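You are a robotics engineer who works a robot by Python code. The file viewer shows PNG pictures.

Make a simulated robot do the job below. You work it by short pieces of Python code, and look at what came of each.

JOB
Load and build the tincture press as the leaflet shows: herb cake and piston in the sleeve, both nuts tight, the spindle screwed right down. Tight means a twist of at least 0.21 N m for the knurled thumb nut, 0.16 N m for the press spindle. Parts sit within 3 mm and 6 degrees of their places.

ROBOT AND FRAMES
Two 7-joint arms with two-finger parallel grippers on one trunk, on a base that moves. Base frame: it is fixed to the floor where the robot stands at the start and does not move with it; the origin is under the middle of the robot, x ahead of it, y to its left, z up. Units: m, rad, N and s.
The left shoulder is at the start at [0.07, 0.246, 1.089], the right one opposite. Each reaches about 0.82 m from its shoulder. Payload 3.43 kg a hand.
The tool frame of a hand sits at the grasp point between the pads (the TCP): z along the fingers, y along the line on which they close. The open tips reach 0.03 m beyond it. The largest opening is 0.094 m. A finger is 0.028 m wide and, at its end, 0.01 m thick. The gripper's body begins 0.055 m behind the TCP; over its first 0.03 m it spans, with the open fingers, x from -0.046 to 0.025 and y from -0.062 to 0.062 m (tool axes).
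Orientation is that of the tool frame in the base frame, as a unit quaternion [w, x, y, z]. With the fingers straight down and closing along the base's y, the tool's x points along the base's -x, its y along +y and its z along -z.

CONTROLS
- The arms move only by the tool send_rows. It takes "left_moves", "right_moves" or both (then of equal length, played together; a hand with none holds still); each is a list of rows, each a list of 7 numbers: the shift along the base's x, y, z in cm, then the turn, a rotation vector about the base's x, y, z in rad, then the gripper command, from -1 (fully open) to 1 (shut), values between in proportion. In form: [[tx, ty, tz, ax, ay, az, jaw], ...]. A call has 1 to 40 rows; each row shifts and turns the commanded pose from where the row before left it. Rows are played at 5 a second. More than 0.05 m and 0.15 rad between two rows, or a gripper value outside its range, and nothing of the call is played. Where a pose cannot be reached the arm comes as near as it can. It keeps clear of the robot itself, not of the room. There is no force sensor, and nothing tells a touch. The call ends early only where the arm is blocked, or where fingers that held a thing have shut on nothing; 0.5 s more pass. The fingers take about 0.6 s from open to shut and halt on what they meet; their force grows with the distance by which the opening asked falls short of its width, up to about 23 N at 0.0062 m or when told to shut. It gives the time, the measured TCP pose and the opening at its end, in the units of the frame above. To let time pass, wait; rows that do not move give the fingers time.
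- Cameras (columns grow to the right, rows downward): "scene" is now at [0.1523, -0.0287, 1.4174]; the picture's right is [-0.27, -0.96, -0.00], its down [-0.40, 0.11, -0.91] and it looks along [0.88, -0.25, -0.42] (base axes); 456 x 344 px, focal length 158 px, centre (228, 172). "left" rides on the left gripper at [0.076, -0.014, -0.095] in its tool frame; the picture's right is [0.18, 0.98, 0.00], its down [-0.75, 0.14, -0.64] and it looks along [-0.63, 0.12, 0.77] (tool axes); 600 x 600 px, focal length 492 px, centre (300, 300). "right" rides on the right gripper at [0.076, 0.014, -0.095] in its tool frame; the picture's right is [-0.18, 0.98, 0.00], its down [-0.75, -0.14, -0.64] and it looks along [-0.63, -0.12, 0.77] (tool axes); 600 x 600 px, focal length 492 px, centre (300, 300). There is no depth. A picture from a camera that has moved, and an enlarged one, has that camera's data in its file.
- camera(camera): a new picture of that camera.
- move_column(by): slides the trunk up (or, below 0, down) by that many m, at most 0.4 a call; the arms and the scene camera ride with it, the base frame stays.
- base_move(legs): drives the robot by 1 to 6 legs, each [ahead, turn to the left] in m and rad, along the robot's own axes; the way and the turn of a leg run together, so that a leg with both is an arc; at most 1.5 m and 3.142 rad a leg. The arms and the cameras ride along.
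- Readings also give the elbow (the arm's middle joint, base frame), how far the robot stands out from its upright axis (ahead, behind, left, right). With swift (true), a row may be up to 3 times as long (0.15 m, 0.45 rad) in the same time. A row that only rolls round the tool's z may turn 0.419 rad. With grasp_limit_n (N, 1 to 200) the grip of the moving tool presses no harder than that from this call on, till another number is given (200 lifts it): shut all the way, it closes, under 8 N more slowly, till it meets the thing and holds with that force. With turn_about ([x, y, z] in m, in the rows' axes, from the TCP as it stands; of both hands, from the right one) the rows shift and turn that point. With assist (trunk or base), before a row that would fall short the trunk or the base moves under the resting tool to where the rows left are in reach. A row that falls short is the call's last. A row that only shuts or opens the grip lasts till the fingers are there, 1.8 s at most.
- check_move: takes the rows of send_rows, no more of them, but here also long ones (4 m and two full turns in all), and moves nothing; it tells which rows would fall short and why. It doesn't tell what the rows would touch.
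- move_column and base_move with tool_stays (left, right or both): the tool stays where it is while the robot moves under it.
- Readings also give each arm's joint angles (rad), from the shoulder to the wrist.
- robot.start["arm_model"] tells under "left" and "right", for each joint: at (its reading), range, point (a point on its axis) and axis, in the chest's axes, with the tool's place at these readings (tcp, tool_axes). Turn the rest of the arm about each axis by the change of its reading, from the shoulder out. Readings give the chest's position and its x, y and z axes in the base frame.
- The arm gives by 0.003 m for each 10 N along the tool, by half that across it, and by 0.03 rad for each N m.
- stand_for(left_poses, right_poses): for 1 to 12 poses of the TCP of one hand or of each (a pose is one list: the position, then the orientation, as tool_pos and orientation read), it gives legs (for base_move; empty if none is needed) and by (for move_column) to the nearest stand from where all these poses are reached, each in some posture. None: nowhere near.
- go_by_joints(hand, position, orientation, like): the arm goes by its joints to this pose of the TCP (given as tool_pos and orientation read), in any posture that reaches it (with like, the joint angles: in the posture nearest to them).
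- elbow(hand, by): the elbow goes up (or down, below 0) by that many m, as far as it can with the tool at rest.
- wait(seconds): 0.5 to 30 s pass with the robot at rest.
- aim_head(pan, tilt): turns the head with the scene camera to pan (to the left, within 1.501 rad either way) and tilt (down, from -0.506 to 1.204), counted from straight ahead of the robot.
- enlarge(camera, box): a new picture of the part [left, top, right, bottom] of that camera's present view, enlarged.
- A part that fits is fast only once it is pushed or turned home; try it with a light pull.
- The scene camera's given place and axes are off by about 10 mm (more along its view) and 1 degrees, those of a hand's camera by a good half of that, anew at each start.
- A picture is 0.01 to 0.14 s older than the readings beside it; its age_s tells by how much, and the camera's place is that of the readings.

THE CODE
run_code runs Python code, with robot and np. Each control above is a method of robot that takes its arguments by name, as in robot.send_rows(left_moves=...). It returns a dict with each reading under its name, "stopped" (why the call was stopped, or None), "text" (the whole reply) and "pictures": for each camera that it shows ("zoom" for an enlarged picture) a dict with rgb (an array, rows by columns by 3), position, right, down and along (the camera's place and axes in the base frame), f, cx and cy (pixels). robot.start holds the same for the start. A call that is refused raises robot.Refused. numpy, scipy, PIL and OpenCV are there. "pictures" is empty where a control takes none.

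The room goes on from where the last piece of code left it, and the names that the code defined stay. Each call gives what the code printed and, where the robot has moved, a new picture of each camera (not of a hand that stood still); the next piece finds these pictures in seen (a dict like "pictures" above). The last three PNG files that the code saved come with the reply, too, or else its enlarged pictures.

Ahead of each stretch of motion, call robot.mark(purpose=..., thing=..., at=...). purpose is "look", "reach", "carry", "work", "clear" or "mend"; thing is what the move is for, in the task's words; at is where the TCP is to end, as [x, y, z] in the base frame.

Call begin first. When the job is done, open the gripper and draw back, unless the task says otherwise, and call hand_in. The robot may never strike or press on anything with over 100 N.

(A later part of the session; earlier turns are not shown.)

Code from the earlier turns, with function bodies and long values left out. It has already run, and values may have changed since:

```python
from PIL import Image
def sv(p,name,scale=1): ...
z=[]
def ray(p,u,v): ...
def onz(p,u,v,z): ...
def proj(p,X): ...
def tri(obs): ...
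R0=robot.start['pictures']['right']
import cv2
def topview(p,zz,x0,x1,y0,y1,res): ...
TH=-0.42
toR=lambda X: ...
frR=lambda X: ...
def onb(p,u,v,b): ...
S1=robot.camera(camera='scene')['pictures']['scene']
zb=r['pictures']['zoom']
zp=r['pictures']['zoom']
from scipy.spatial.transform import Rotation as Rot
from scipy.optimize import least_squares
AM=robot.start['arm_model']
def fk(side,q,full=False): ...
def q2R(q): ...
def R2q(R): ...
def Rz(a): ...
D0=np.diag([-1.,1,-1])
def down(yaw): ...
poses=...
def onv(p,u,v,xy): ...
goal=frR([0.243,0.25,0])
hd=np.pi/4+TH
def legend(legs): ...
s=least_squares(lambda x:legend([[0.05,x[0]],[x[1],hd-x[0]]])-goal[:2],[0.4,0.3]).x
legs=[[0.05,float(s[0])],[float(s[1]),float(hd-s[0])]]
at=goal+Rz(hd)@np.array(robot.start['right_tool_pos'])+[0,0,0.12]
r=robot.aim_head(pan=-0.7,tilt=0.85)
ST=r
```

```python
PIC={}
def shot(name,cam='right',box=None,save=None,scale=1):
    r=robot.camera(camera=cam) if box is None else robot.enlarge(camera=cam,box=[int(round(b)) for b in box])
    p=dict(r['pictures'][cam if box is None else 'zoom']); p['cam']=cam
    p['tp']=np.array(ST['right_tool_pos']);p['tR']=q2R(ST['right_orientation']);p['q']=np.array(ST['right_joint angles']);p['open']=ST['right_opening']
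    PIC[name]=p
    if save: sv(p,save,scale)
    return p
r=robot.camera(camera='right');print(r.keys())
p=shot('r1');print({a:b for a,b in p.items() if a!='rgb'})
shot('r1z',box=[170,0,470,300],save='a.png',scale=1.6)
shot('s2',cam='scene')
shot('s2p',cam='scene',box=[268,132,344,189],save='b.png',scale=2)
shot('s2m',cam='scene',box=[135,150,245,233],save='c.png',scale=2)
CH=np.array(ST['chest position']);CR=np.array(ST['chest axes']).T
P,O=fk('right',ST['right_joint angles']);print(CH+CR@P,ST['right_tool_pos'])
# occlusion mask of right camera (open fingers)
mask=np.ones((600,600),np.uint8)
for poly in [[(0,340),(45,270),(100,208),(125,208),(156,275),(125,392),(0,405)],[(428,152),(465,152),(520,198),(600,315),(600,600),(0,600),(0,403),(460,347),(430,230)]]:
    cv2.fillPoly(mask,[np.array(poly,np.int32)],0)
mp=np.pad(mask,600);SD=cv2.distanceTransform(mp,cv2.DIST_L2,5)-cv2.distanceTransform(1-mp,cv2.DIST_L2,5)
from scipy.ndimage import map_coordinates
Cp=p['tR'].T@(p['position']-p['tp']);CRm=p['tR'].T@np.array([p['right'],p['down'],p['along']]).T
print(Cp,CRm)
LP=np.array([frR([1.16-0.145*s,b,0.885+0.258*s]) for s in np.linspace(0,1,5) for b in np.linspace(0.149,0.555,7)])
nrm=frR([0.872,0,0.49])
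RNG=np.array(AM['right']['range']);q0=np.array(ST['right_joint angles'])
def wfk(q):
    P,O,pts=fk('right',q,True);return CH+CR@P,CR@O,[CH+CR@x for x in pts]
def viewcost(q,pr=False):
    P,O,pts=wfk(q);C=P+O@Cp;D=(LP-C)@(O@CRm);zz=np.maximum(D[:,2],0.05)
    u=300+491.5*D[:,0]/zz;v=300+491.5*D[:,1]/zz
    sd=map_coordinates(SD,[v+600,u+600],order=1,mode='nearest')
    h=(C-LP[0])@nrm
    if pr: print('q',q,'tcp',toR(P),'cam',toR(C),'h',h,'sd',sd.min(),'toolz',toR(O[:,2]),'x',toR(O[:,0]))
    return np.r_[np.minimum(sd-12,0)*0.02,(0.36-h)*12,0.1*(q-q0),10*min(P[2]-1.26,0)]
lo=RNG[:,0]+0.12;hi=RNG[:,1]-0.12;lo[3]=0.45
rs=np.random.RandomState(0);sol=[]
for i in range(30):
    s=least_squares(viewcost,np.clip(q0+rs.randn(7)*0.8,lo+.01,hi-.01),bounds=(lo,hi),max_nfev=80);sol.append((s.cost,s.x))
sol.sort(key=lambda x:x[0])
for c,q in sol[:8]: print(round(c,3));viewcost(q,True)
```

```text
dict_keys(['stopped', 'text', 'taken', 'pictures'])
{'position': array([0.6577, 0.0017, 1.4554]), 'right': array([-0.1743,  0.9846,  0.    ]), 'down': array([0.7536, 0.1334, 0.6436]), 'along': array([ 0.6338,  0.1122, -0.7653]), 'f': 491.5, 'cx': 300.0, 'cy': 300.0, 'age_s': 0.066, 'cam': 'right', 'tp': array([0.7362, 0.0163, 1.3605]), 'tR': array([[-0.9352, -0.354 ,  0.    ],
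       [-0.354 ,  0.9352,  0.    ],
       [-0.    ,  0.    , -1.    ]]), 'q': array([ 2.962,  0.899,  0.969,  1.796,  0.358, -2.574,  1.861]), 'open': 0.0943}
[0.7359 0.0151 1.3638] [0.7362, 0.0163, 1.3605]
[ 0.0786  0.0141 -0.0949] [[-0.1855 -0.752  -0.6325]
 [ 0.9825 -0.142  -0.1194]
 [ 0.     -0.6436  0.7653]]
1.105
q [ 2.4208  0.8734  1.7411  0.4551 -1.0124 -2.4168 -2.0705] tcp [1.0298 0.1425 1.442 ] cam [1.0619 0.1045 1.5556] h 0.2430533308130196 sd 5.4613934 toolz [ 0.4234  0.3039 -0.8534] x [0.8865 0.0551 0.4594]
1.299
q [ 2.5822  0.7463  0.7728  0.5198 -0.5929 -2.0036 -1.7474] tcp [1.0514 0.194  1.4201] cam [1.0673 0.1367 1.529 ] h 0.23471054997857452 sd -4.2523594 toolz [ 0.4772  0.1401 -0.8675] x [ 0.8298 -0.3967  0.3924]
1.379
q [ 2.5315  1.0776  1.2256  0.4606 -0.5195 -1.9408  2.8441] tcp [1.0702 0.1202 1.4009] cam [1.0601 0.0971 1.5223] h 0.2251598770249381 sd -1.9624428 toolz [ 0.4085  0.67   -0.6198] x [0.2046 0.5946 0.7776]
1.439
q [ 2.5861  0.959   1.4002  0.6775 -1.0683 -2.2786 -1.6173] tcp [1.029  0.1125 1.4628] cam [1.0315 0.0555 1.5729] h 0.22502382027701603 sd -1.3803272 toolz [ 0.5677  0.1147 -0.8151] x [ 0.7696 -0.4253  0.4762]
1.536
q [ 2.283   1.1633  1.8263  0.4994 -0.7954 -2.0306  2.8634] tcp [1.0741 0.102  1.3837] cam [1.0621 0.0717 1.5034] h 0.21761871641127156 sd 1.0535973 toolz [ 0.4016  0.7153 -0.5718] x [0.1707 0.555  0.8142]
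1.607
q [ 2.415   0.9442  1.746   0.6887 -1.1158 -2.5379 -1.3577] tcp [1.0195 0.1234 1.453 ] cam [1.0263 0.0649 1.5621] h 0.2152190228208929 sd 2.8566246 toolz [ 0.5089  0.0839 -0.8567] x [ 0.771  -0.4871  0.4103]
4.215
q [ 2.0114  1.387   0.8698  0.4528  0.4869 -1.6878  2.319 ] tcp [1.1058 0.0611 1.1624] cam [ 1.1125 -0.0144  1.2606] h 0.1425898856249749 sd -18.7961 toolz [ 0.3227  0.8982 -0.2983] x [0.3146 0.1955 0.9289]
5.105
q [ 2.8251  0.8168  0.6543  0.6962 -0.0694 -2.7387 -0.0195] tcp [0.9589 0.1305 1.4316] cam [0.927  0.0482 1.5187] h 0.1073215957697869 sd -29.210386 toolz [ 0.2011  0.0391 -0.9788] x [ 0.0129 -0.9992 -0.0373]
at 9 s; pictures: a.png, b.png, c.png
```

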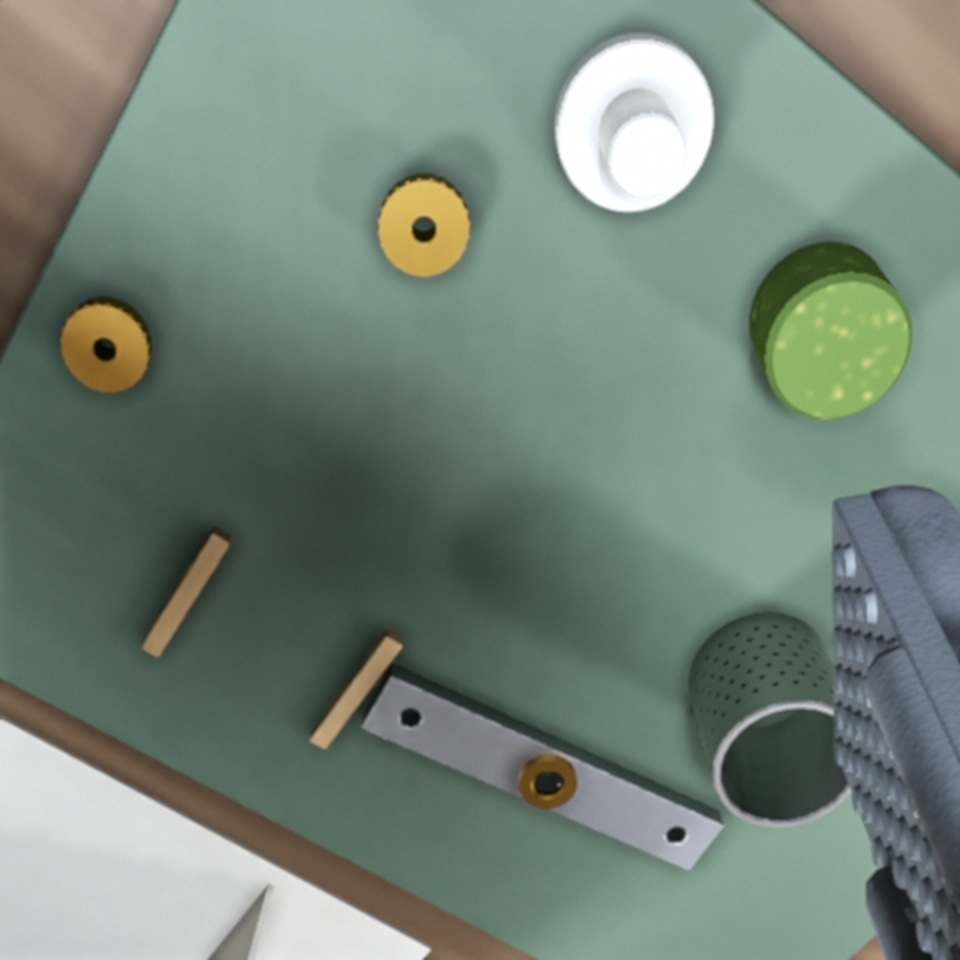

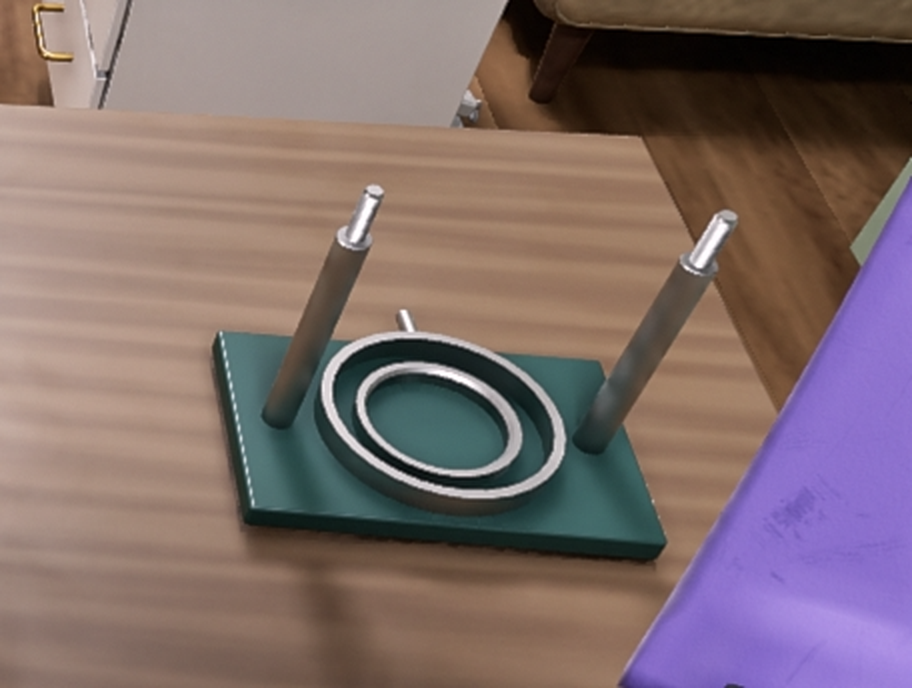

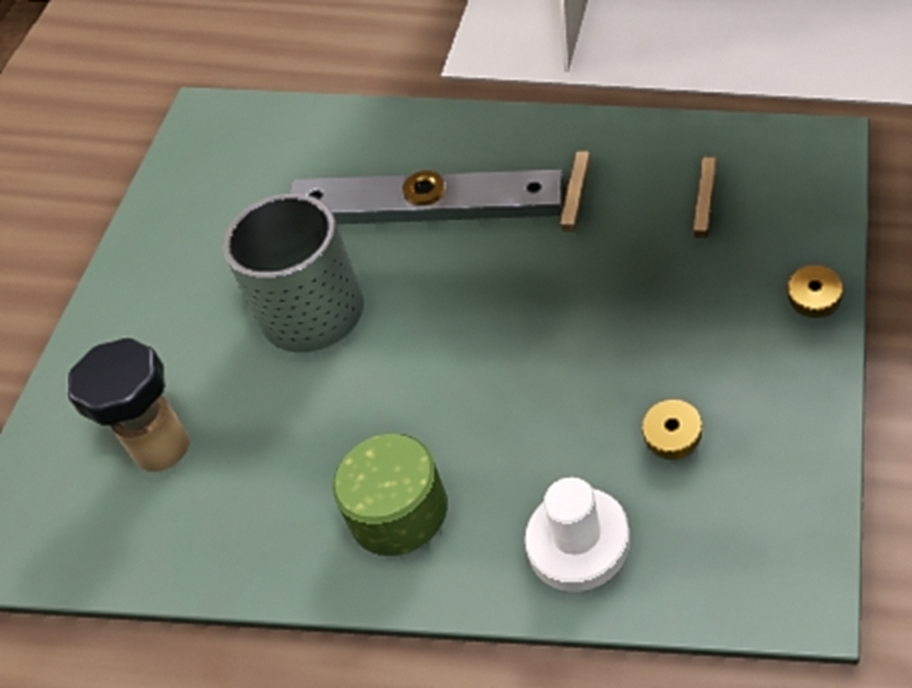

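```python
qv=sol[2][1]
lo2=lo.copy();lo2[3]=0.4
qv=least_squares(viewcost,qv,bounds=(lo2,hi),max_nfev=500).x;viewcost(qv,True)
P,O,pts=wfk(qv)
fl=lambda v:[float(x) for x in v]
robot.mark(purpose='look',thing='leaflet',at=fl(P))
ST=robot.go_by_joints(hand='right',position=fl(P),orientation=R2q(O),like=fl(qv))
def rep():
    R=q2R(ST['right_orientation'])
    print('t',ST['time_s'],'stop',ST['stopped'],'pos',ST['right_tool_pos'],'yaw %.3f'%np.arctan2(-R[1,0],-R[0,0]),'z',R[:,2],'open',ST['right_opening'],'q',ST['right_joint angles'],'chest',ST['chest position'])
rep()
p=shot('lf')
```

```text
q [ 2.5941  1.0644  1.0441  0.4238 -0.4004 -1.916   2.8692] tcp [1.0718 0.1081 1.4002] cam [1.0658 0.0803 1.521 ] h 0.22944381030466318 sd 1.0055716 toolz [ 0.4183  0.6725 -0.6105] x [0.2723 0.5484 0.7907]
t 11.5 stop None pos [1.0231, -0.3391, 1.3995] yaw -2.453 z [ 0.6577  0.4457 -0.6073] open 0.0943 q [2.731, 0.981, 0.447, 0.412, 0.047, -1.827, 2.756] chest [0.3282, 0.1298, 1.2113]
at 11 s; pictures: scene, right
```

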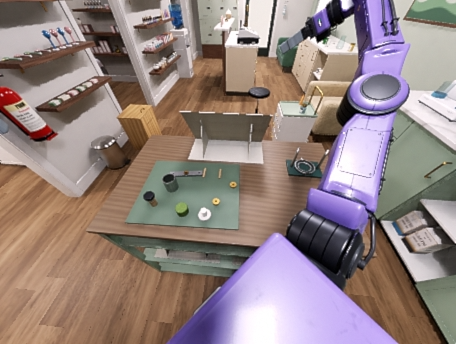

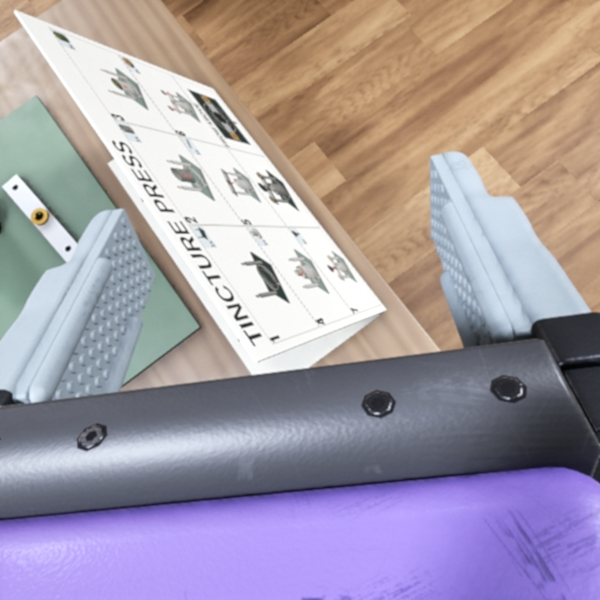

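```python
def mosaic(name,x0,y0,x1,y1,step=100,cam='right'):
    base=shot(name+'_full',cam=cam);k=600/step
    im=np.zeros((int((y1-y0)*k),int((x1-x0)*k),3),np.uint8)
    for y in range(y0,y1,step):
        for x in range(x0,x1,step):
            t=robot.enlarge(camera=cam,box=[x,y,x+step,y+step])['pictures']['zoom']
            im[int((y-y0)*k):int((y-y0)*k)+600,int((x-x0)*k):int((x-x0)*k)+600]=t['rgb']
            if x==x0 and y==y0: t0=t
    p=dict(base);p.update(rgb=im,f=t0['f'],cx=t0['cx'],cy=t0['cy']);PIC[name]=p
    return p
m=mosaic('lfm',0,0,400,400);print(m['f'],m['cx'],m['cy'])
src=np.float32([[257,362],[18,11],[215,88],[386,309]])*6
W,H=2100,1520
Hm=cv2.getPerspectiveTransform(src,np.float32([[0,0],[W,0],[W,H],[0,H]]))
LF=cv2.warpPerspective(m['rgb'],Hm,(W,H),flags=cv2.INTER_CUBIC)
Image.fromarray(LF).resize((1500,1086),Image.LANCZOS).save('a.png')
```

```text
2949.0 1800.0 1800.0
at 11 s; pictures: a.png
```

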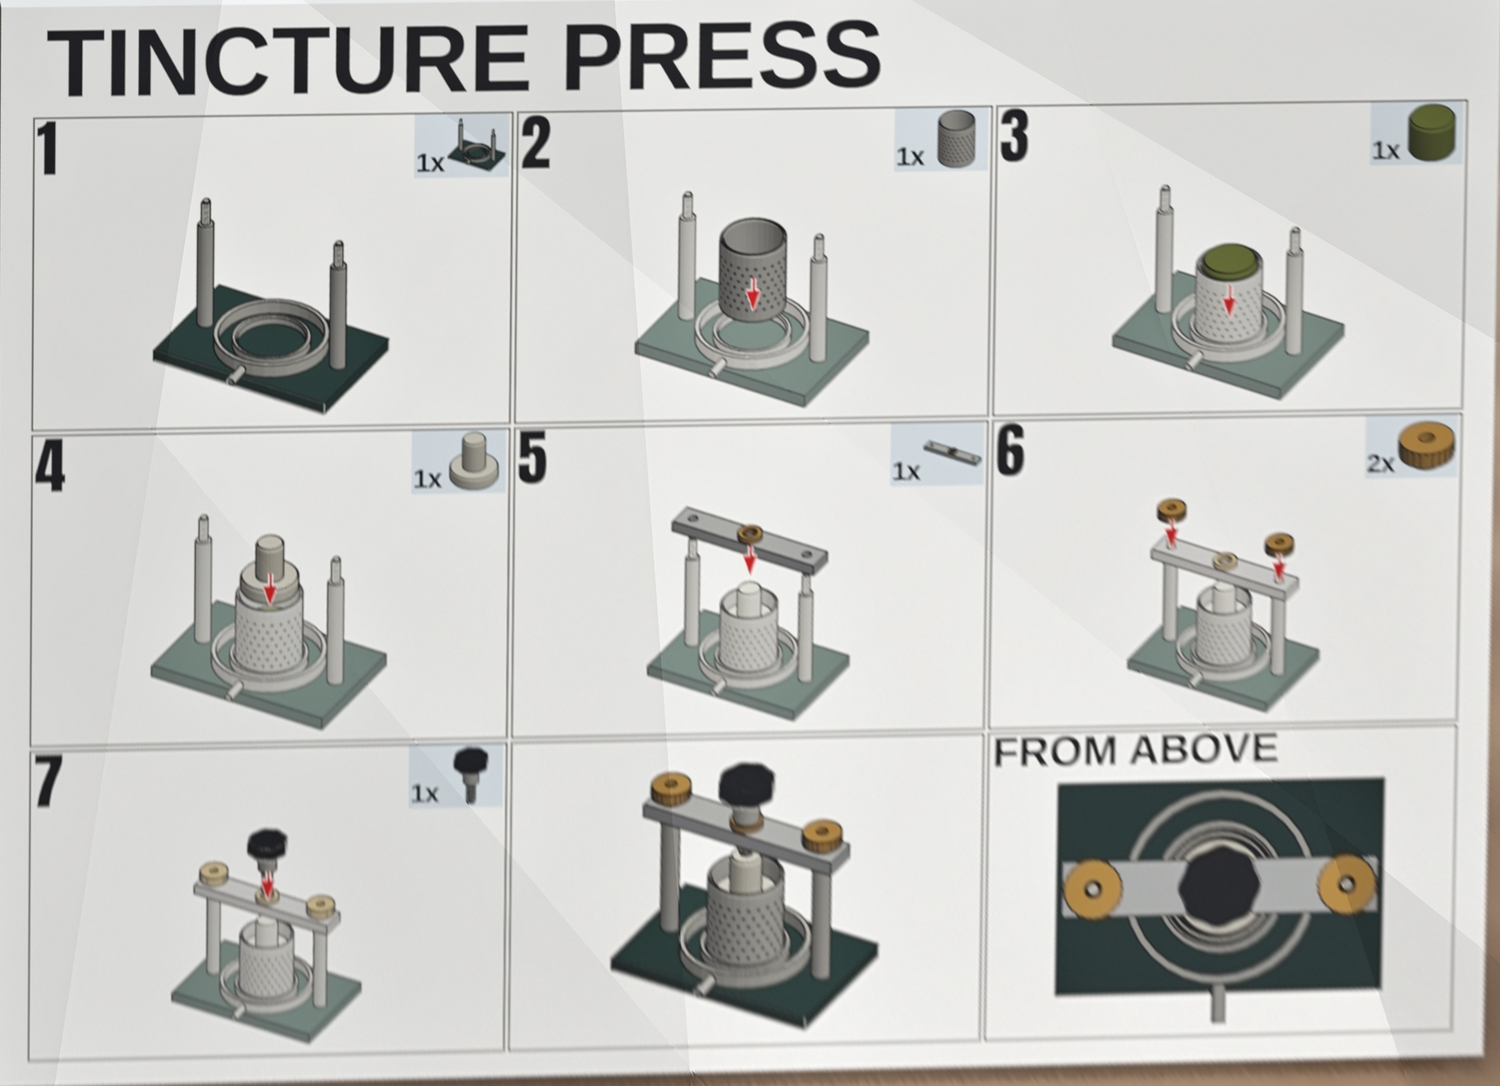

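```python
Image.fromarray(LF[1030:1470,750:2000]).resize((1875,660),Image.LANCZOS).save('a.png')
Image.fromarray(np.hstack([LF[1030:1470,200:720],LF[570:1010,1500:2060]])).resize((1620,660),Image.LANCZOS).save('b.png')
Image.fromarray(m['rgb'][900:1700,0:800]).save('c.png')
```

```text
at 11 s; pictures: a.png, b.png, c.png
```

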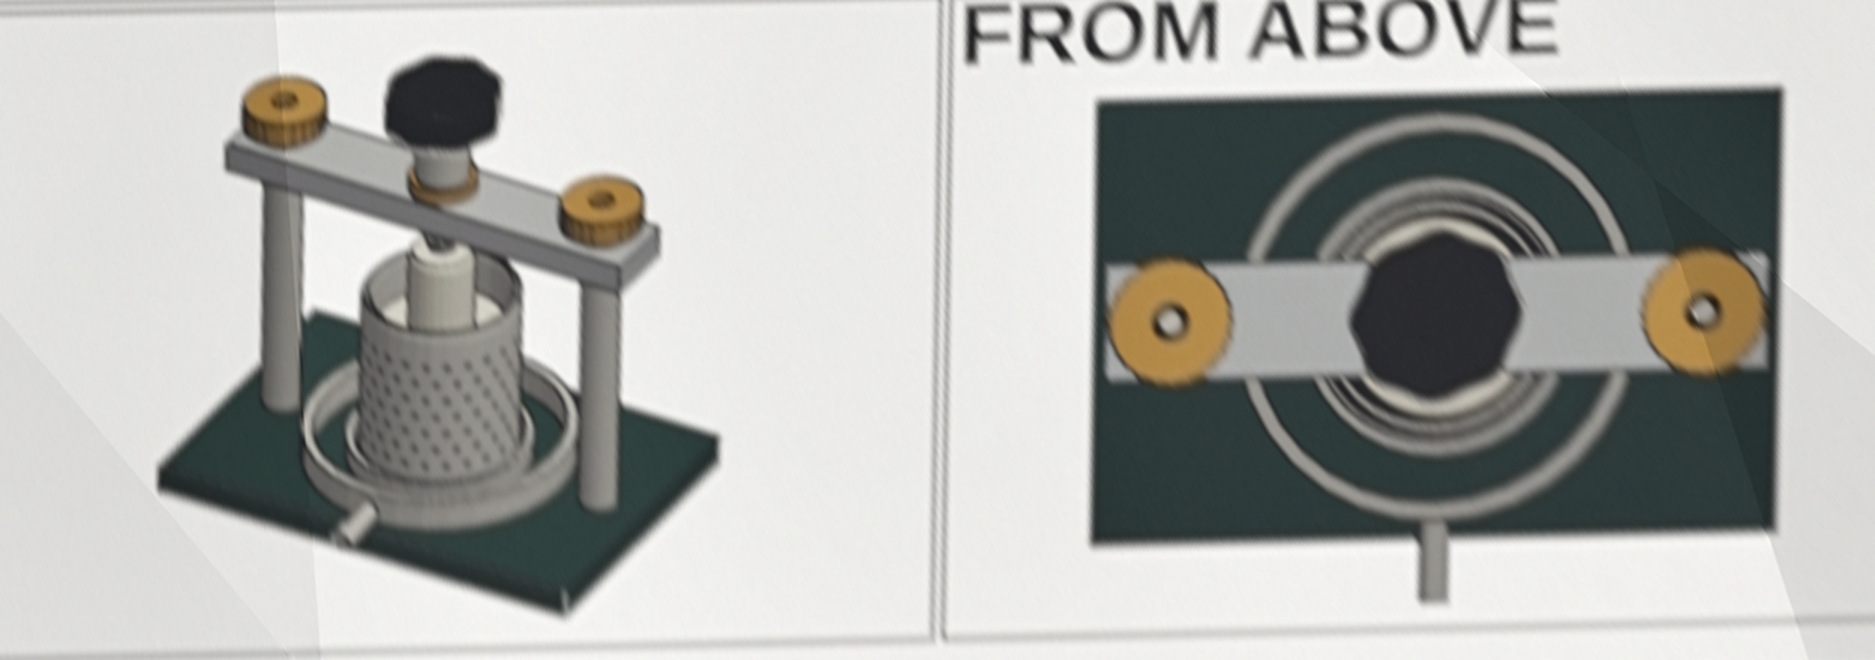

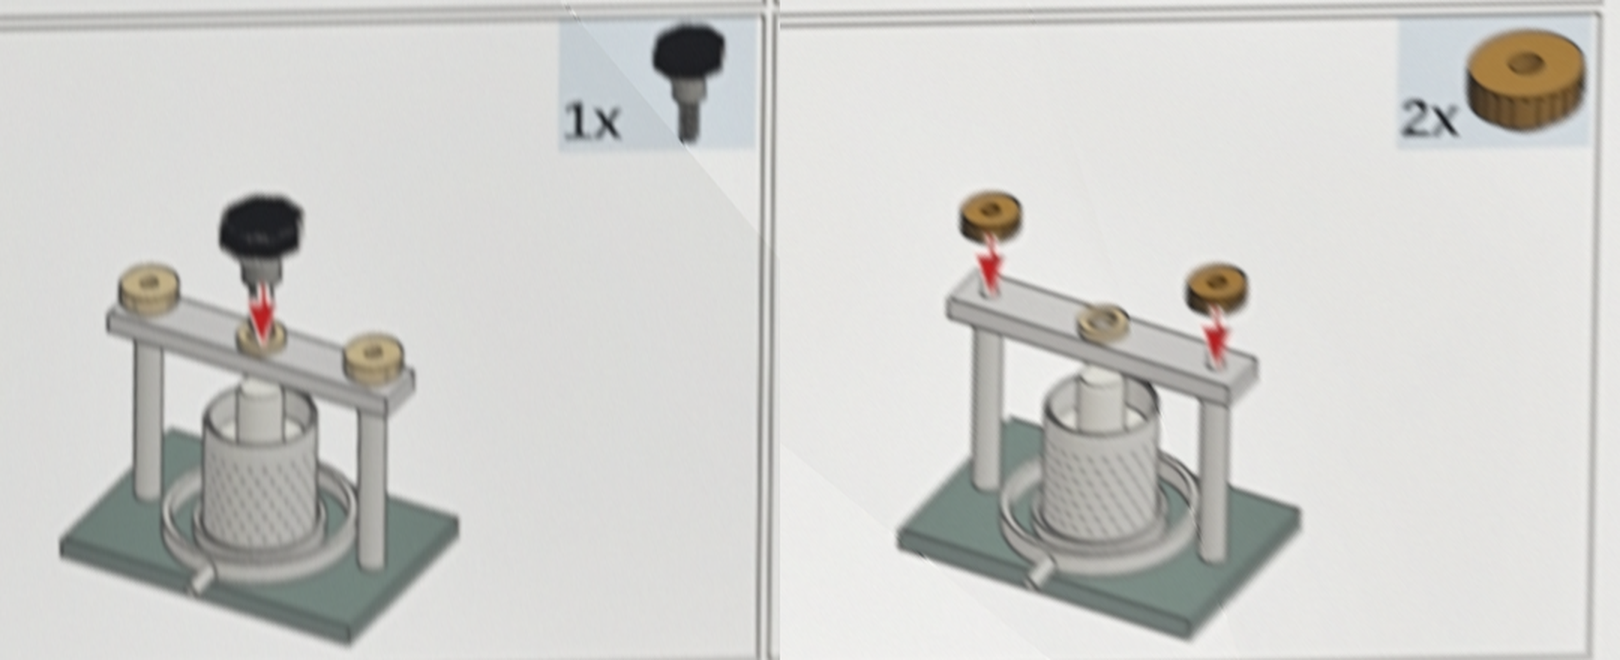

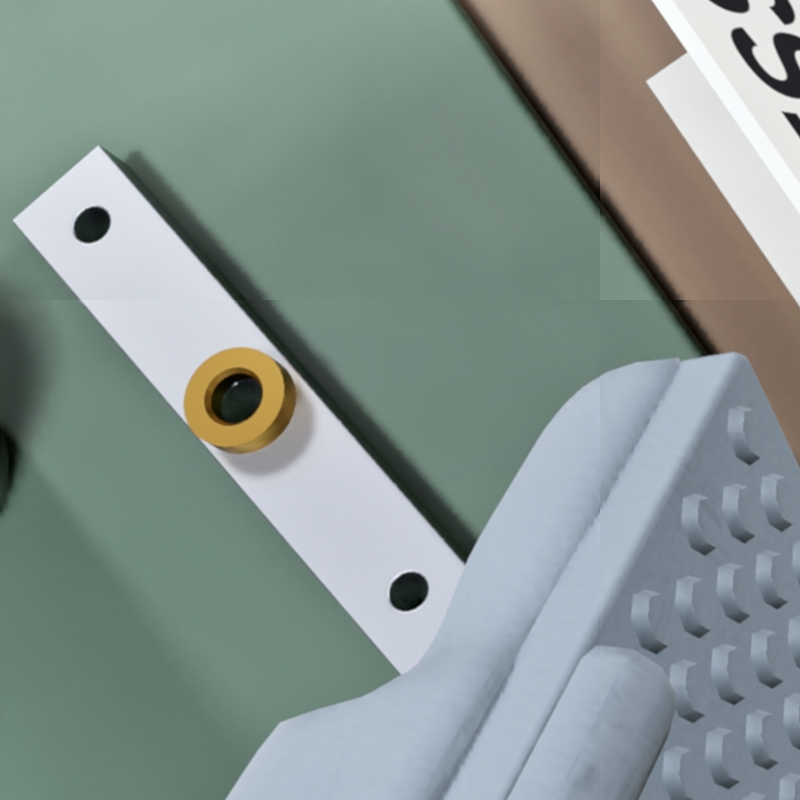

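```python
R0=dict(R0);R0.update(cam='right',tp=np.array(robot.start['right_tool_pos']),tR=q2R(robot.start['right_orientation']),q=np.array(robot.start['right_joint angles']));PIC['r0']=R0
def cmat(p): return np.array([p['right'],p['down'],p['along']]).T
for n in ['r0','r1','r1z','lf','lfm']:
    p=PIC[n];P,O,_=wfk(p['q'])
    print(n,p['tR'].T@(p['position']-p['tp']),Rot.from_matrix(p['tR'].T@cmat(p)).as_rotvec(),'fk-tp',P-p['tp'],Rot.from_matrix(O@p['tR'].T).as_rotvec())
print(wfk(qv)[0],ST['text'])
print(robot.camera(camera='right')['text'])
print(tri([(PIC['r1z'],675/1.6,834/1.6),(m,92,1124)]),tri([(PIC['r1z'],410/1.6,717/1.6),(m,408,1491)]))
```

```text
r0 [ 0.0763  0.0143 -0.0959] [-0.5063 -0.6104  1.6777] fk-tp [0.3948 0.2661 0.1236] [0.0031 0.0005 0.3584]
r1 [ 0.0786  0.0141 -0.0949] [-0.5068 -0.6115  1.6772] fk-tp [-0.0003 -0.0012  0.0033] [ 0.0009 -0.0017 -0.0007]
r1z [ 0.0786  0.0141 -0.0949] [-0.5068 -0.6115  1.6772] fk-tp [-0.0003 -0.0012  0.0033] [ 0.0009 -0.0017 -0.0007]
lf [ 0.0766  0.0123 -0.0955] [-0.5064 -0.608   1.676 ] fk-tp [-0.0006  0.0001  0.0026] [ 0.0012 -0.0023 -0.001 ]
lfm [ 0.0766  0.0123 -0.0955] [-0.5064 -0.608   1.676 ] fk-tp [-0.0006  0.0001  0.0026] [ 0.0012 -0.0023 -0.001 ]
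[ 1.0227 -0.3384  1.4002] time_s: 11.5
left_tool_pos: [0.8225, 0.4772, 1.3594]
left_orientation: [0.001, -0.18, 0.984, 0.001]
left_opening: 0.0941
left_joint angles: [2.337, -0.087, 0.368, 0.358, 0.859, -2.623, 1.312]
left_elbow: [0.5325, 0.4313, 1.3869]
right_tool_pos: [1.0231, -0.3391, 1.3995]
right_orientation: [-0.118, 0.849, 0.287, 0.427]
right_opening: 0.0943
right_joint angles: [2.731, 0.981, 0.447, 0.412, 0.047, -1.827, 2.756]
right_elbow: [0.649, -0.2594, 1.3563]
trunk travel left (down, up): [-0.789, 0.051]
robot x, y, heading: [0.3297, 0.129, 0.363]
stands out: [0.639, 0.272, 0.309, 0.773]
chest position: [0.3282, 0.1298, 1.2113]
chest axes: [[0.9357, 0.3527, -0.0001], [-0.3527, 0.9357, 0.0], [0.0001, 0.0, 1.0]]
head pan, tilt: [-0.7, 0.85]
taken
(array([1.0321, 0.1866, 0.9114]), [0.0121, 0.0121]) (array([0.9941, 0.0646, 0.9113]), [0.0115, 0.0115])
at 11 s; pictures: none, as the robot has not moved
```

```python
from scipy.interpolate import BSpline
CMD={'P':wfk(qv)[0],'R':wfk(qv)[1],'j':-1.0}
WMAX=0.0943
jaw=lambda w:float(np.clip(1-2*w/WMAX,-1,1))
def meas(): return np.array(ST['right_tool_pos']),q2R(ST['right_orientation'])
def plan(pts,R=None,j=None,v=0.045,w=0.14,rspan=(0,1),jspan=(0,1),rad=0.04,ramp=2.0,rotvec=None,start=None):
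    C=start or CMD
    P=[C['P']]+[np.array(p,float) for p in pts]
    D=[P[0]]
    for i in range(1,len(P)-1):
        a,b=P[i-1]-P[i],P[i+1]-P[i];la,lb=np.linalg.norm(a),np.linalg.norm(b)
        rr=rad[i-1] if hasattr(rad,'__len__') else rad
        A=P[i]+a/la*min(rr,la*(0.9 if i==1 else .5));B=P[i]+b/lb*min(rr,lb*(0.9 if i==len(P)-2 else .5))
        D+=[(1-t)**2*A+2*t*(1-t)*P[i]+t*t*B for t in np.linspace(0,1,12)]
    D.append(P[-1]);D=np.array(D)
    seg=np.linalg.norm(np.diff(D,axis=0),axis=1)+1e-9
    wt=np.ones(len(seg));wt[[k for k in range(len(seg)) if k%12!=0]]=1.4
    S=np.r_[0,np.cumsum(seg*wt)];L=S[-1]
    rv=np.zeros(3) if R is None else Rot.from_matrix(R@C['R'].T).as_rotvec()
    if rotvec is not None: rv=np.array(rotvec,float)
    need=max(L/v,np.linalg.norm(rv)/w/(rspan[1]-rspan[0]),1e-6)
    n=1
    while True:
        k=np.arange(n);sp=np.minimum(1,np.minimum(k+1,n-k)/(ramp+1))
        if sp.sum()>=need: break
        n+=1
    s=np.r_[0,np.cumsum(sp)/sp.sum()]
    X=np.array([np.interp(s*L,S,D[:,k]) for k in range(3)]).T
    fr=np.clip((s-rspan[0])/(rspan[1]-rspan[0]),0,1);fj=np.clip((s-jspan[0])/(jspan[1]-jspan[0]),0,1)
    j=C['j'] if j is None else j
    return [fl(np.r_[(X[i+1]-X[i])*100,rv*(fr[i+1]-fr[i]),np.clip(C['j']+(j-C['j'])*fj[i+1],-1,1)]) for i in range(n)]
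def after(rows,C=None):
    C=dict(C or CMD)
    for r in rows:
        C['P']=C['P']+np.array(r[:3])/100;C['R']=Rot.from_rotvec(r[3:6]).as_matrix()@C['R'];C['j']=r[6]
    return C
LOG=[]
def send(rows,quiet=False,**kw):
    global ST
    ST=robot.send_rows(right_moves=rows,**kw);CMD.update(after(rows))
    P,R=meas();LOG.append((dict(CMD),{k:v for k,v in ST.items() if k!='pictures'}))
    if not quiet:
        rep();print(len(rows),'rows; meas-cmd mm',(P-CMD['P'])*1000,'rot',Rot.from_matrix(R@CMD['R'].T).as_rotvec())
    if ST['stopped']: print('STOPPED',ST['text'])
    return ST
def chk(rows): 
    t=robot.check_move(right_moves=rows)['text'];print(t);return t
_shot=shot
def shot(name,cam='right',box=None,save=None,scale=1):
    p=_shot(name,cam,box,save,scale);p['cP']=CMD['P'].copy();p['cR']=CMD['R'].copy();return p
rows=plan([frR([0.79,0.42,1.16])],down(1.45))
t=chk(rows)
rows2=plan([frR([0.784,0.587,1.03]),frR([0.784,0.587,0.96])],down(1.45),start=after(rows));chk(rows+rows2)
```

```text
right hand would fall short: row 9, 10, 11, 12, 13, 14, 15, 16, 17, 18, 19, 20 (row 9: the arm would meet the robot's body; short by 0.016 m and 0.087 rad; another posture of the arm reaches the last pose; with assist the robot looks for a place from which the rows are in reach)
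right hand would fall short: row 9, 10, 11, 12, 13, 14, 15, 16, 17, 18, 19, 20, 22, 23, 24, 25, 26 (row 9: the arm would meet the robot's body; short by 0.016 m and 0.087 rad; another posture of the arm reaches the last pose; with assist the robot looks for a place from which the rows are in reach)
at 11 s; pictures: scene
```

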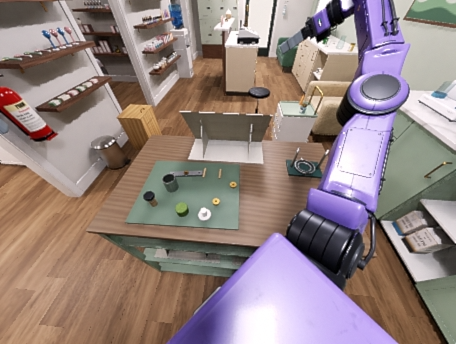

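```python
for yaw in [-1.2,-0.7,-0.3,0,0.3,0.6,0.9,1.15,1.45,1.8]:
    rows=plan([frR([0.79,0.42,1.16])],down(yaw));print(yaw,len(rows),end=' ');chk(rows)
def ik(P,R,q0,ez=None,we=1.0):
    def f(q):
        p,o,pts=wfk(q)
        r=np.r_[(p-P)*100,Rot.from_matrix(o@R.T).as_rotvec()*20,0.02*(q-q0)]
        return r if ez is None else np.r_[r,we*(pts[3][2]-ez)]
    s=least_squares(f,np.clip(q0,RNG[:,0]+.01,RNG[:,1]-.01),bounds=(RNG[:,0],RNG[:,1]));return s.x,np.linalg.norm(s.fun[:6])
q=np.array(ST['right_joint angles'])
rows=plan([frR([0.79,0.42,1.16])],down(1.45))
for i in range(len(rows)):
    C=after(rows[:i+1]);q,e=ik(C['P'],C['R'],q);print(i+1,q,round(e,3),toR(wfk(q)[2][3]))
```

```text
-1.2 14 every row is in reach
-0.7 16 every row is in reach
-0.3 19 every row is in reach
0 21 every row is in reach
0.3 23 every row is in reach
0.6 25 every row is in reach
0.9 23 right hand would fall short: row 9, 10, 11, 12, 13, 14, 15, 16, 17, 18, 19, 20, 21, 22, 23 (row 9: the arm would meet the robot's body; short by 0.007 m and 0.035 rad; another posture of the arm reaches the last pose; with assist the robot looks for a place from which the rows are in reach)
1.15 22 right hand would fall short: row 9, 10, 11, 12, 13, 14, 15, 16, 17, 18, 19, 20, 21, 22 (row 9: joint 7 at its end (1 is at the shoulder); short by 0.008 m and 0.035 rad; another posture of the arm reaches the last pose; with assist the robot looks for a place from which the rows are in reach)
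1.45 20 right hand would fall short: row 9, 10, 11, 12, 13, 14, 15, 16, 17, 18, 19, 20 (row 9: the arm would meet the robot's body; short by 0.016 m and 0.087 rad; another posture of the arm reaches the last pose; with assist the robot looks for a place from which the rows are in reach)
1.8 18 right hand would fall short: row 9, 10, 11, 12, 13, 14, 15, 16, 17, 18 (row 9: the arm would meet the robot's body; short by 0.023 m and 0.105 rad; another posture of the arm reaches the last pose; with assist the robot looks for a place from which the rows are in reach)
1 [ 2.8941  1.0307  0.3625  0.6199 -0.0903 -1.7092  2.8157] 0.0 [0.6871 0.0001 1.3575]
2 [ 2.9671  1.1258  0.4933  0.7943 -0.3575 -1.6721  3.002 ] 0.453 [ 0.6845 -0.0199  1.3419]
3 [ 2.9671  0.9051  0.0502  0.7675  0.0409 -1.6005  3.002 ] 2.654 [0.6721 0.008  1.3833]
4 [ 2.9671  0.3124 -0.8392  1.2588  0.9847 -1.254   2.5513] 0.0 [0.594  0.095  1.4724]
5 [ 2.9597  0.1981 -0.8566  1.3945  0.9917 -1.1686  2.639 ] 0.0 [0.5747 0.1195 1.4825]
6 [ 2.9406  0.0901 -0.8642  1.5032  1.0015 -1.1091  2.7506] 0.0 [0.5578 0.1457 1.4879]
7 [ 2.9137 -0.0125 -0.8657  1.5899  1.0121 -1.0734  2.8836] 0.0 [0.5428 0.1724 1.4891]
8 [ 2.8341 -0.148  -0.9177  1.6576  1.1217 -1.1049  3.002 ] 0.0 [0.5305 0.2142 1.4819]
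9 [ 2.5571 -0.3857 -1.1949  1.7556  1.5708 -1.321   3.002 ] 1.146 [0.5267 0.3004 1.4375]
10 [ 2.6762 -0.4014 -1.0397  1.8637  1.4634 -1.1403  3.002 ] 3.326 [0.5043 0.287  1.4515]
11 [ 2.7704 -0.4014 -0.91    1.9655  1.4182 -0.9847  3.002 ] 5.567 [0.4883 0.2739 1.4614]
12 [ 2.8426 -0.4014 -0.7961  2.0639  1.425  -0.8416  3.002 ] 7.693 [0.4754 0.264  1.4676]
13 [ 2.9016 -0.4014 -0.6827  2.1568  1.4726 -0.6988  3.002 ] 9.641 [0.4643 0.2563 1.4716]
14 [ 2.9493 -0.4014 -0.5619  2.2392  1.5595 -0.5524  3.002 ] 11.369 [0.4548 0.2506 1.474 ]
15 [ 2.9671 -0.3372 -0.4264  2.2738  1.6508 -0.3731  3.002 ] 12.821 [0.4635 0.239  1.4795]
16 [ 2.9671 -0.1367 -0.2079  2.2514  1.6866  0.0003  3.002 ] 13.792 [0.502  0.2056 1.4894]
17 [2.8855 0.3724 0.1464 1.7398 2.2146 1.361  1.6833] 0.0 [0.6099 0.1229 1.4661]
18 [2.833  0.346  0.1757 1.7233 2.28   1.3679 1.8029] 0.0 [0.6142 0.1385 1.4635]
19 [2.7989 0.3304 0.1943 1.7126 2.3252 1.3676 1.8828] 0.0 [0.6172 0.1482 1.4611]
20 [2.7821 0.3231 0.2034 1.7075 2.3483 1.3659 1.9229] 0.0 [0.6188 0.1529 1.4597]
at 11 s; pictures: scene
```

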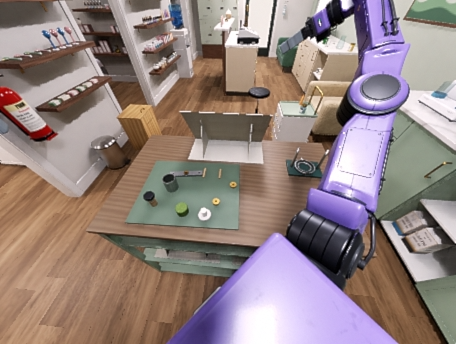

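```python
robot.mark(purpose='reach',thing='sleeve',at=fl(frR([0.784,0.587,0.955])))
rows=plan([frR([0.985,0.16,1.31])],down(-2.2))
if 'every row' in chk(rows): send(rows)
p=shot('r2')
```

```text
every row is in reach
t 13.7 stop None pos [0.9657, -0.2556, 1.3091] yaw -2.196 z [ 0.0018  0.0009 -1.    ] open 0.0943 q [2.779, 0.737, 0.093, 0.852, 0.08, -2.274, 2.969] chest [0.3284, 0.1296, 1.2105]
9 rows; meas-cmd mm [ 1.0657 -0.0502 -0.9   ] rot [ 0.0009 -0.0018  0.0036]
at 14 s; pictures: scene, right
```

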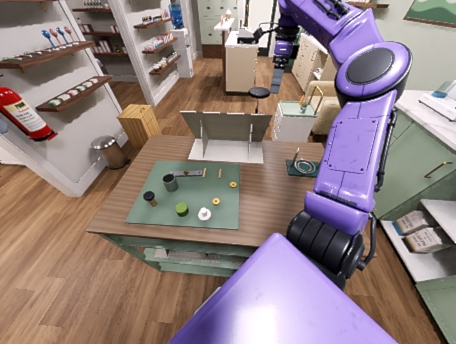

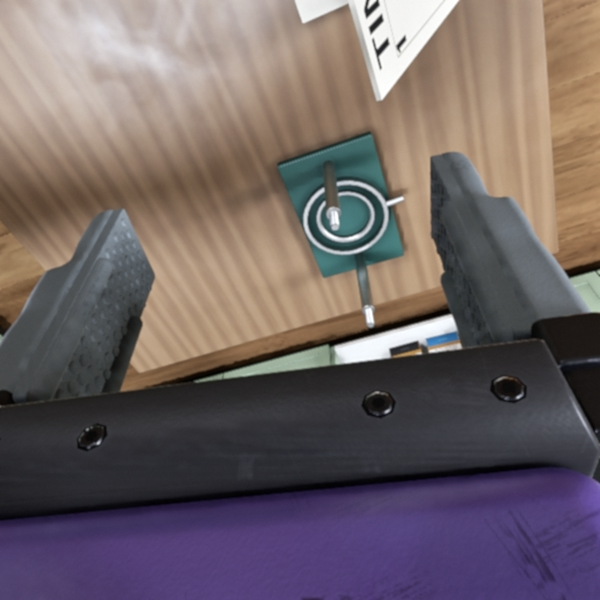

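```python
m2=mosaic('r2m',250,0,450,400)
Image.fromarray(m2['rgb'][700:2050,100:1000]).save('a.png')
rows=plan([frR([0.775,0.575,1.10])],down(-0.45))
if 'every row' in chk(rows): send(rows)
m3=mosaic('r3m',0,0,600,400)
```

```text
every row is in reach
t 17.2 stop None pos [0.9407, 0.21, 1.0998] yaw -0.452 z [-0.0039  0.0009 -1.    ] open 0.0943 q [2.241, 0.208, 0.641, 1.204, -0.199, -1.504, 1.766] chest [0.3283, 0.1297, 1.2109]
15 rows; meas-cmd mm [-1.4062  0.9882 -0.2   ] rot [ 0.0009  0.0039 -0.0016]
at 17 s; pictures: scene, right, a.png
```

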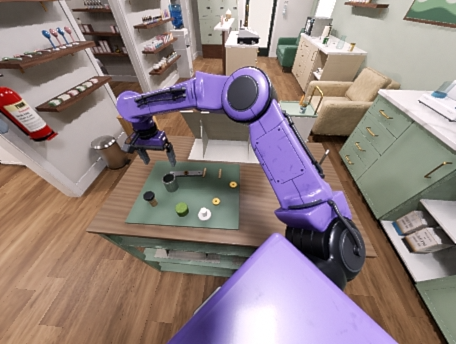

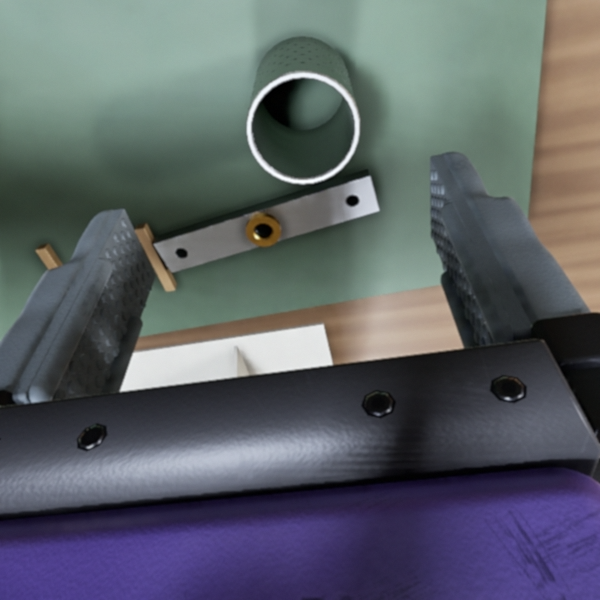

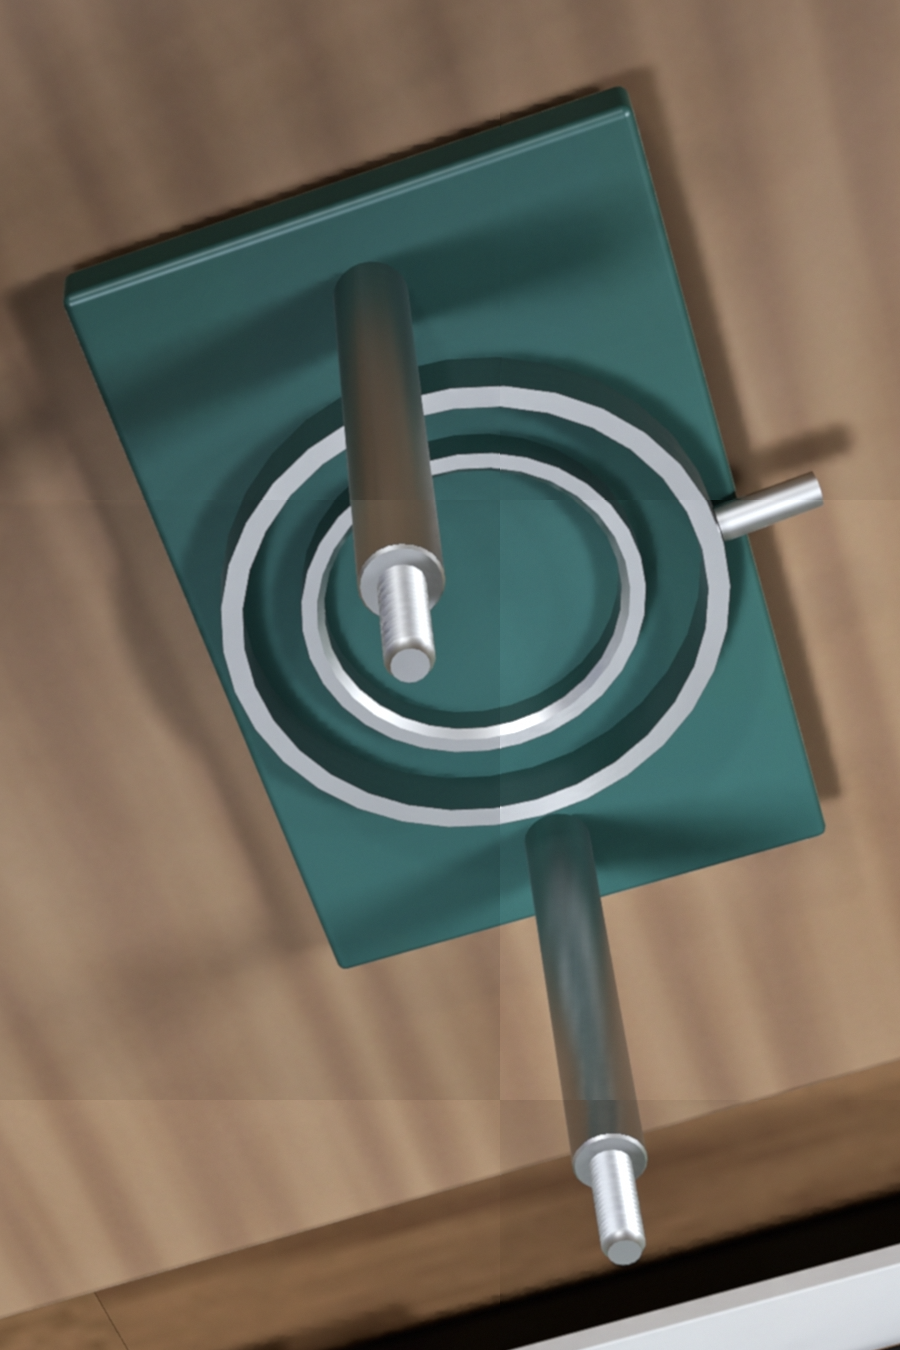

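```python
F0={'right':491.5,'scene':158.3};C0={'right':(300,300),'scene':(228,172)}
def b2p(p,u,v): k=p['f']/F0[p['cam']];c=C0[p['cam']];return p['cx']+(u-c[0])*k,p['cy']+(v-c[1])*k
def p2b(p,u,v): k=p['f']/F0[p['cam']];c=C0[p['cam']];return c[0]+(u-p['cx'])/k,c[1]+(v-p['cy'])/k
def crop(p,u,v,h,n):
    g=(np.arange(n)+.5)/n*2*h-h;U,V=np.meshgrid(u+g,v+g);x,y=b2p(p,U,V)
    return cv2.remap(np.ascontiguousarray(p['rgb']).astype(np.uint8),(x-.5).astype(np.float32),(y-.5).astype(np.float32),cv2.INTER_CUBIC)
def sheet(items,name,h=10,n=200,cols=6):
    T=[]
    for pn,lab,u,v in items:
        c=crop(PIC[pn],u,v,h,n);k=n//2
        for a,b in [((k-14,k),(k-4,k)),((k+4,k),(k+14,k)),((k,k-14),(k,k-4)),((k,k+4),(k,k+14))]: cv2.line(c,a,b,(255,0,0),1)
        cv2.putText(c,pn+' '+lab,(3,12),0,0.42,(255,0,255));T.append(c)
    while len(T)%cols:T.append(np.zeros_like(T[0]))
    Image.fromarray(np.vstack([np.hstack(T[i:i+cols]) for i in range(0,len(T),cols)])).save(name)
def blob(pn,u,v,h=10,dark=True):
    c=crop(PIC[pn],u,v,h,240).astype(float).mean(2);c=cv2.GaussianBlur(c,(0,0),1)
    if not dark:c=255-c
    t=(c[110:130,110:130].mean()+np.percentile(c,70))/2
    n,l=cv2.connectedComponents((c<t).astype(np.uint8));mk=(l==l[120,120]).astype(np.uint8)
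    ct=max(cv2.findContours(mk,cv2.RETR_EXTERNAL,cv2.CHAIN_APPROX_NONE)[0],key=len);(x,y),ax,an=cv2.fitEllipse(ct)
    return u+((x+.5)/120-1)*h,v+((y+.5)/120-1)*h
it=[('r1z','h1',*blob('r1z',381,260.6,6)),('r1z','h2',*blob('r1z',298,224,6)),('lfm','h1',*blob('lfm',15.3,187.3,6)),('lfm','h2',*blob('lfm',68,248.5,6)),('r3m','h1',*blob('r3m',352,201)),('r3m','h2',*blob('r3m',182,253)),
('r1','lnl',305,297),('lfm','lnl',107.7,163.5),('r3m','lnl',324,324),('r1','lnr',25,148),('r2m','lnr',303,23),('r1','mfl',400,331),('lfm','mfl',38,96),('r1','mfr',133,190),('lfm','mfr',200,326),('lfm','ltr',257,362),('r2m','ltr',380,100),('r2','tnr',138,373),('r0','tnr',117,128),
('r1z','c1',396,258),('lfm','c1',2.3,186.5),('r3m','c1',371,176),('r1z','c2',385.5,271.5),('lfm','c2',16.6,174.3),('r3m','c2',380,210)]
sheet(it,'a.png')
```

```text
at 17 s; pictures: a.png
```

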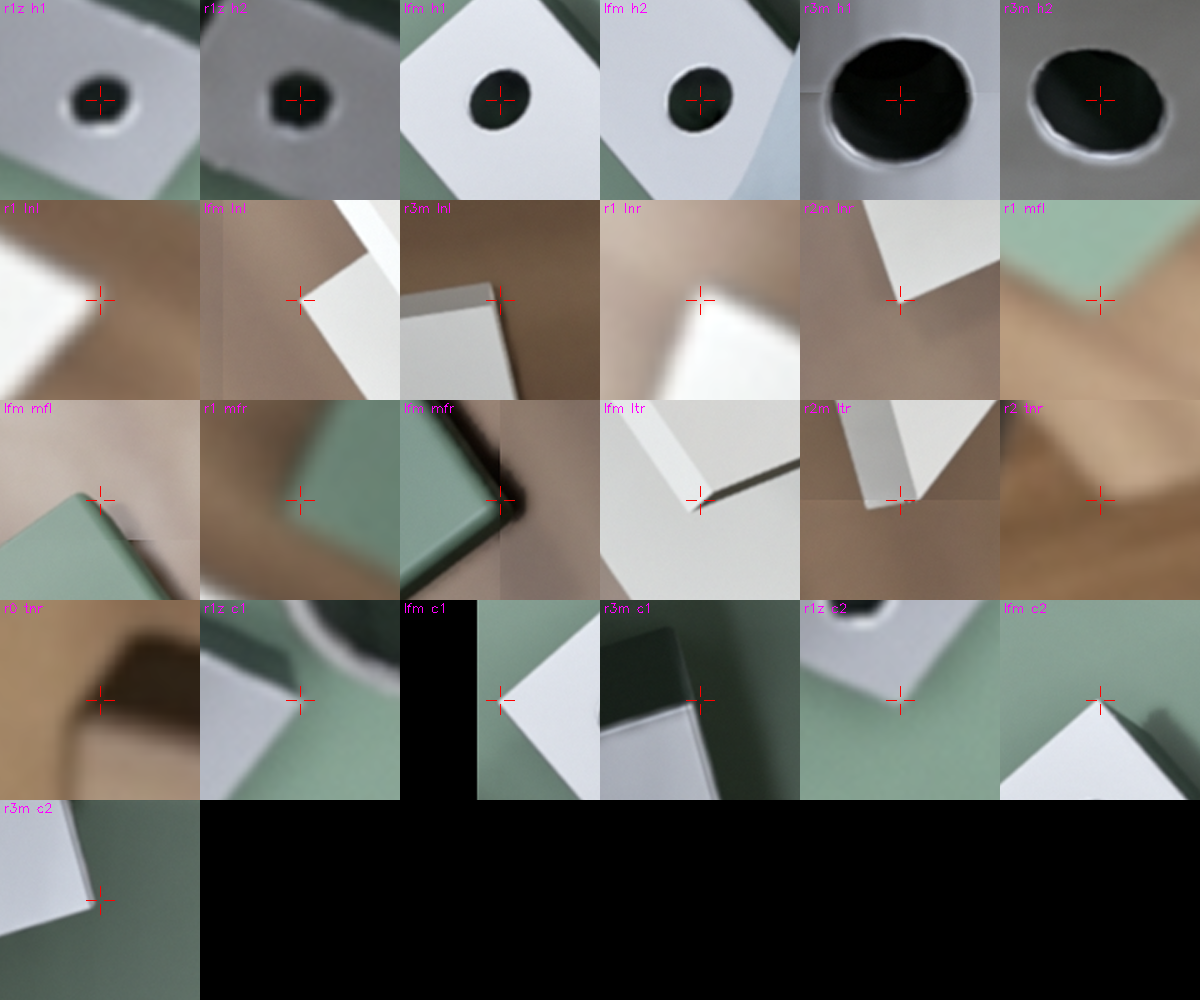

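```python
Image.fromarray(np.hstack([crop(m3,130,250,60,720),crop(m3,445,200,60,720)])).save('a.png')
Image.fromarray(crop(m3,300,120,90,900)).save('b.png')
```

```text
at 17 s; pictures: a.png, b.png
```

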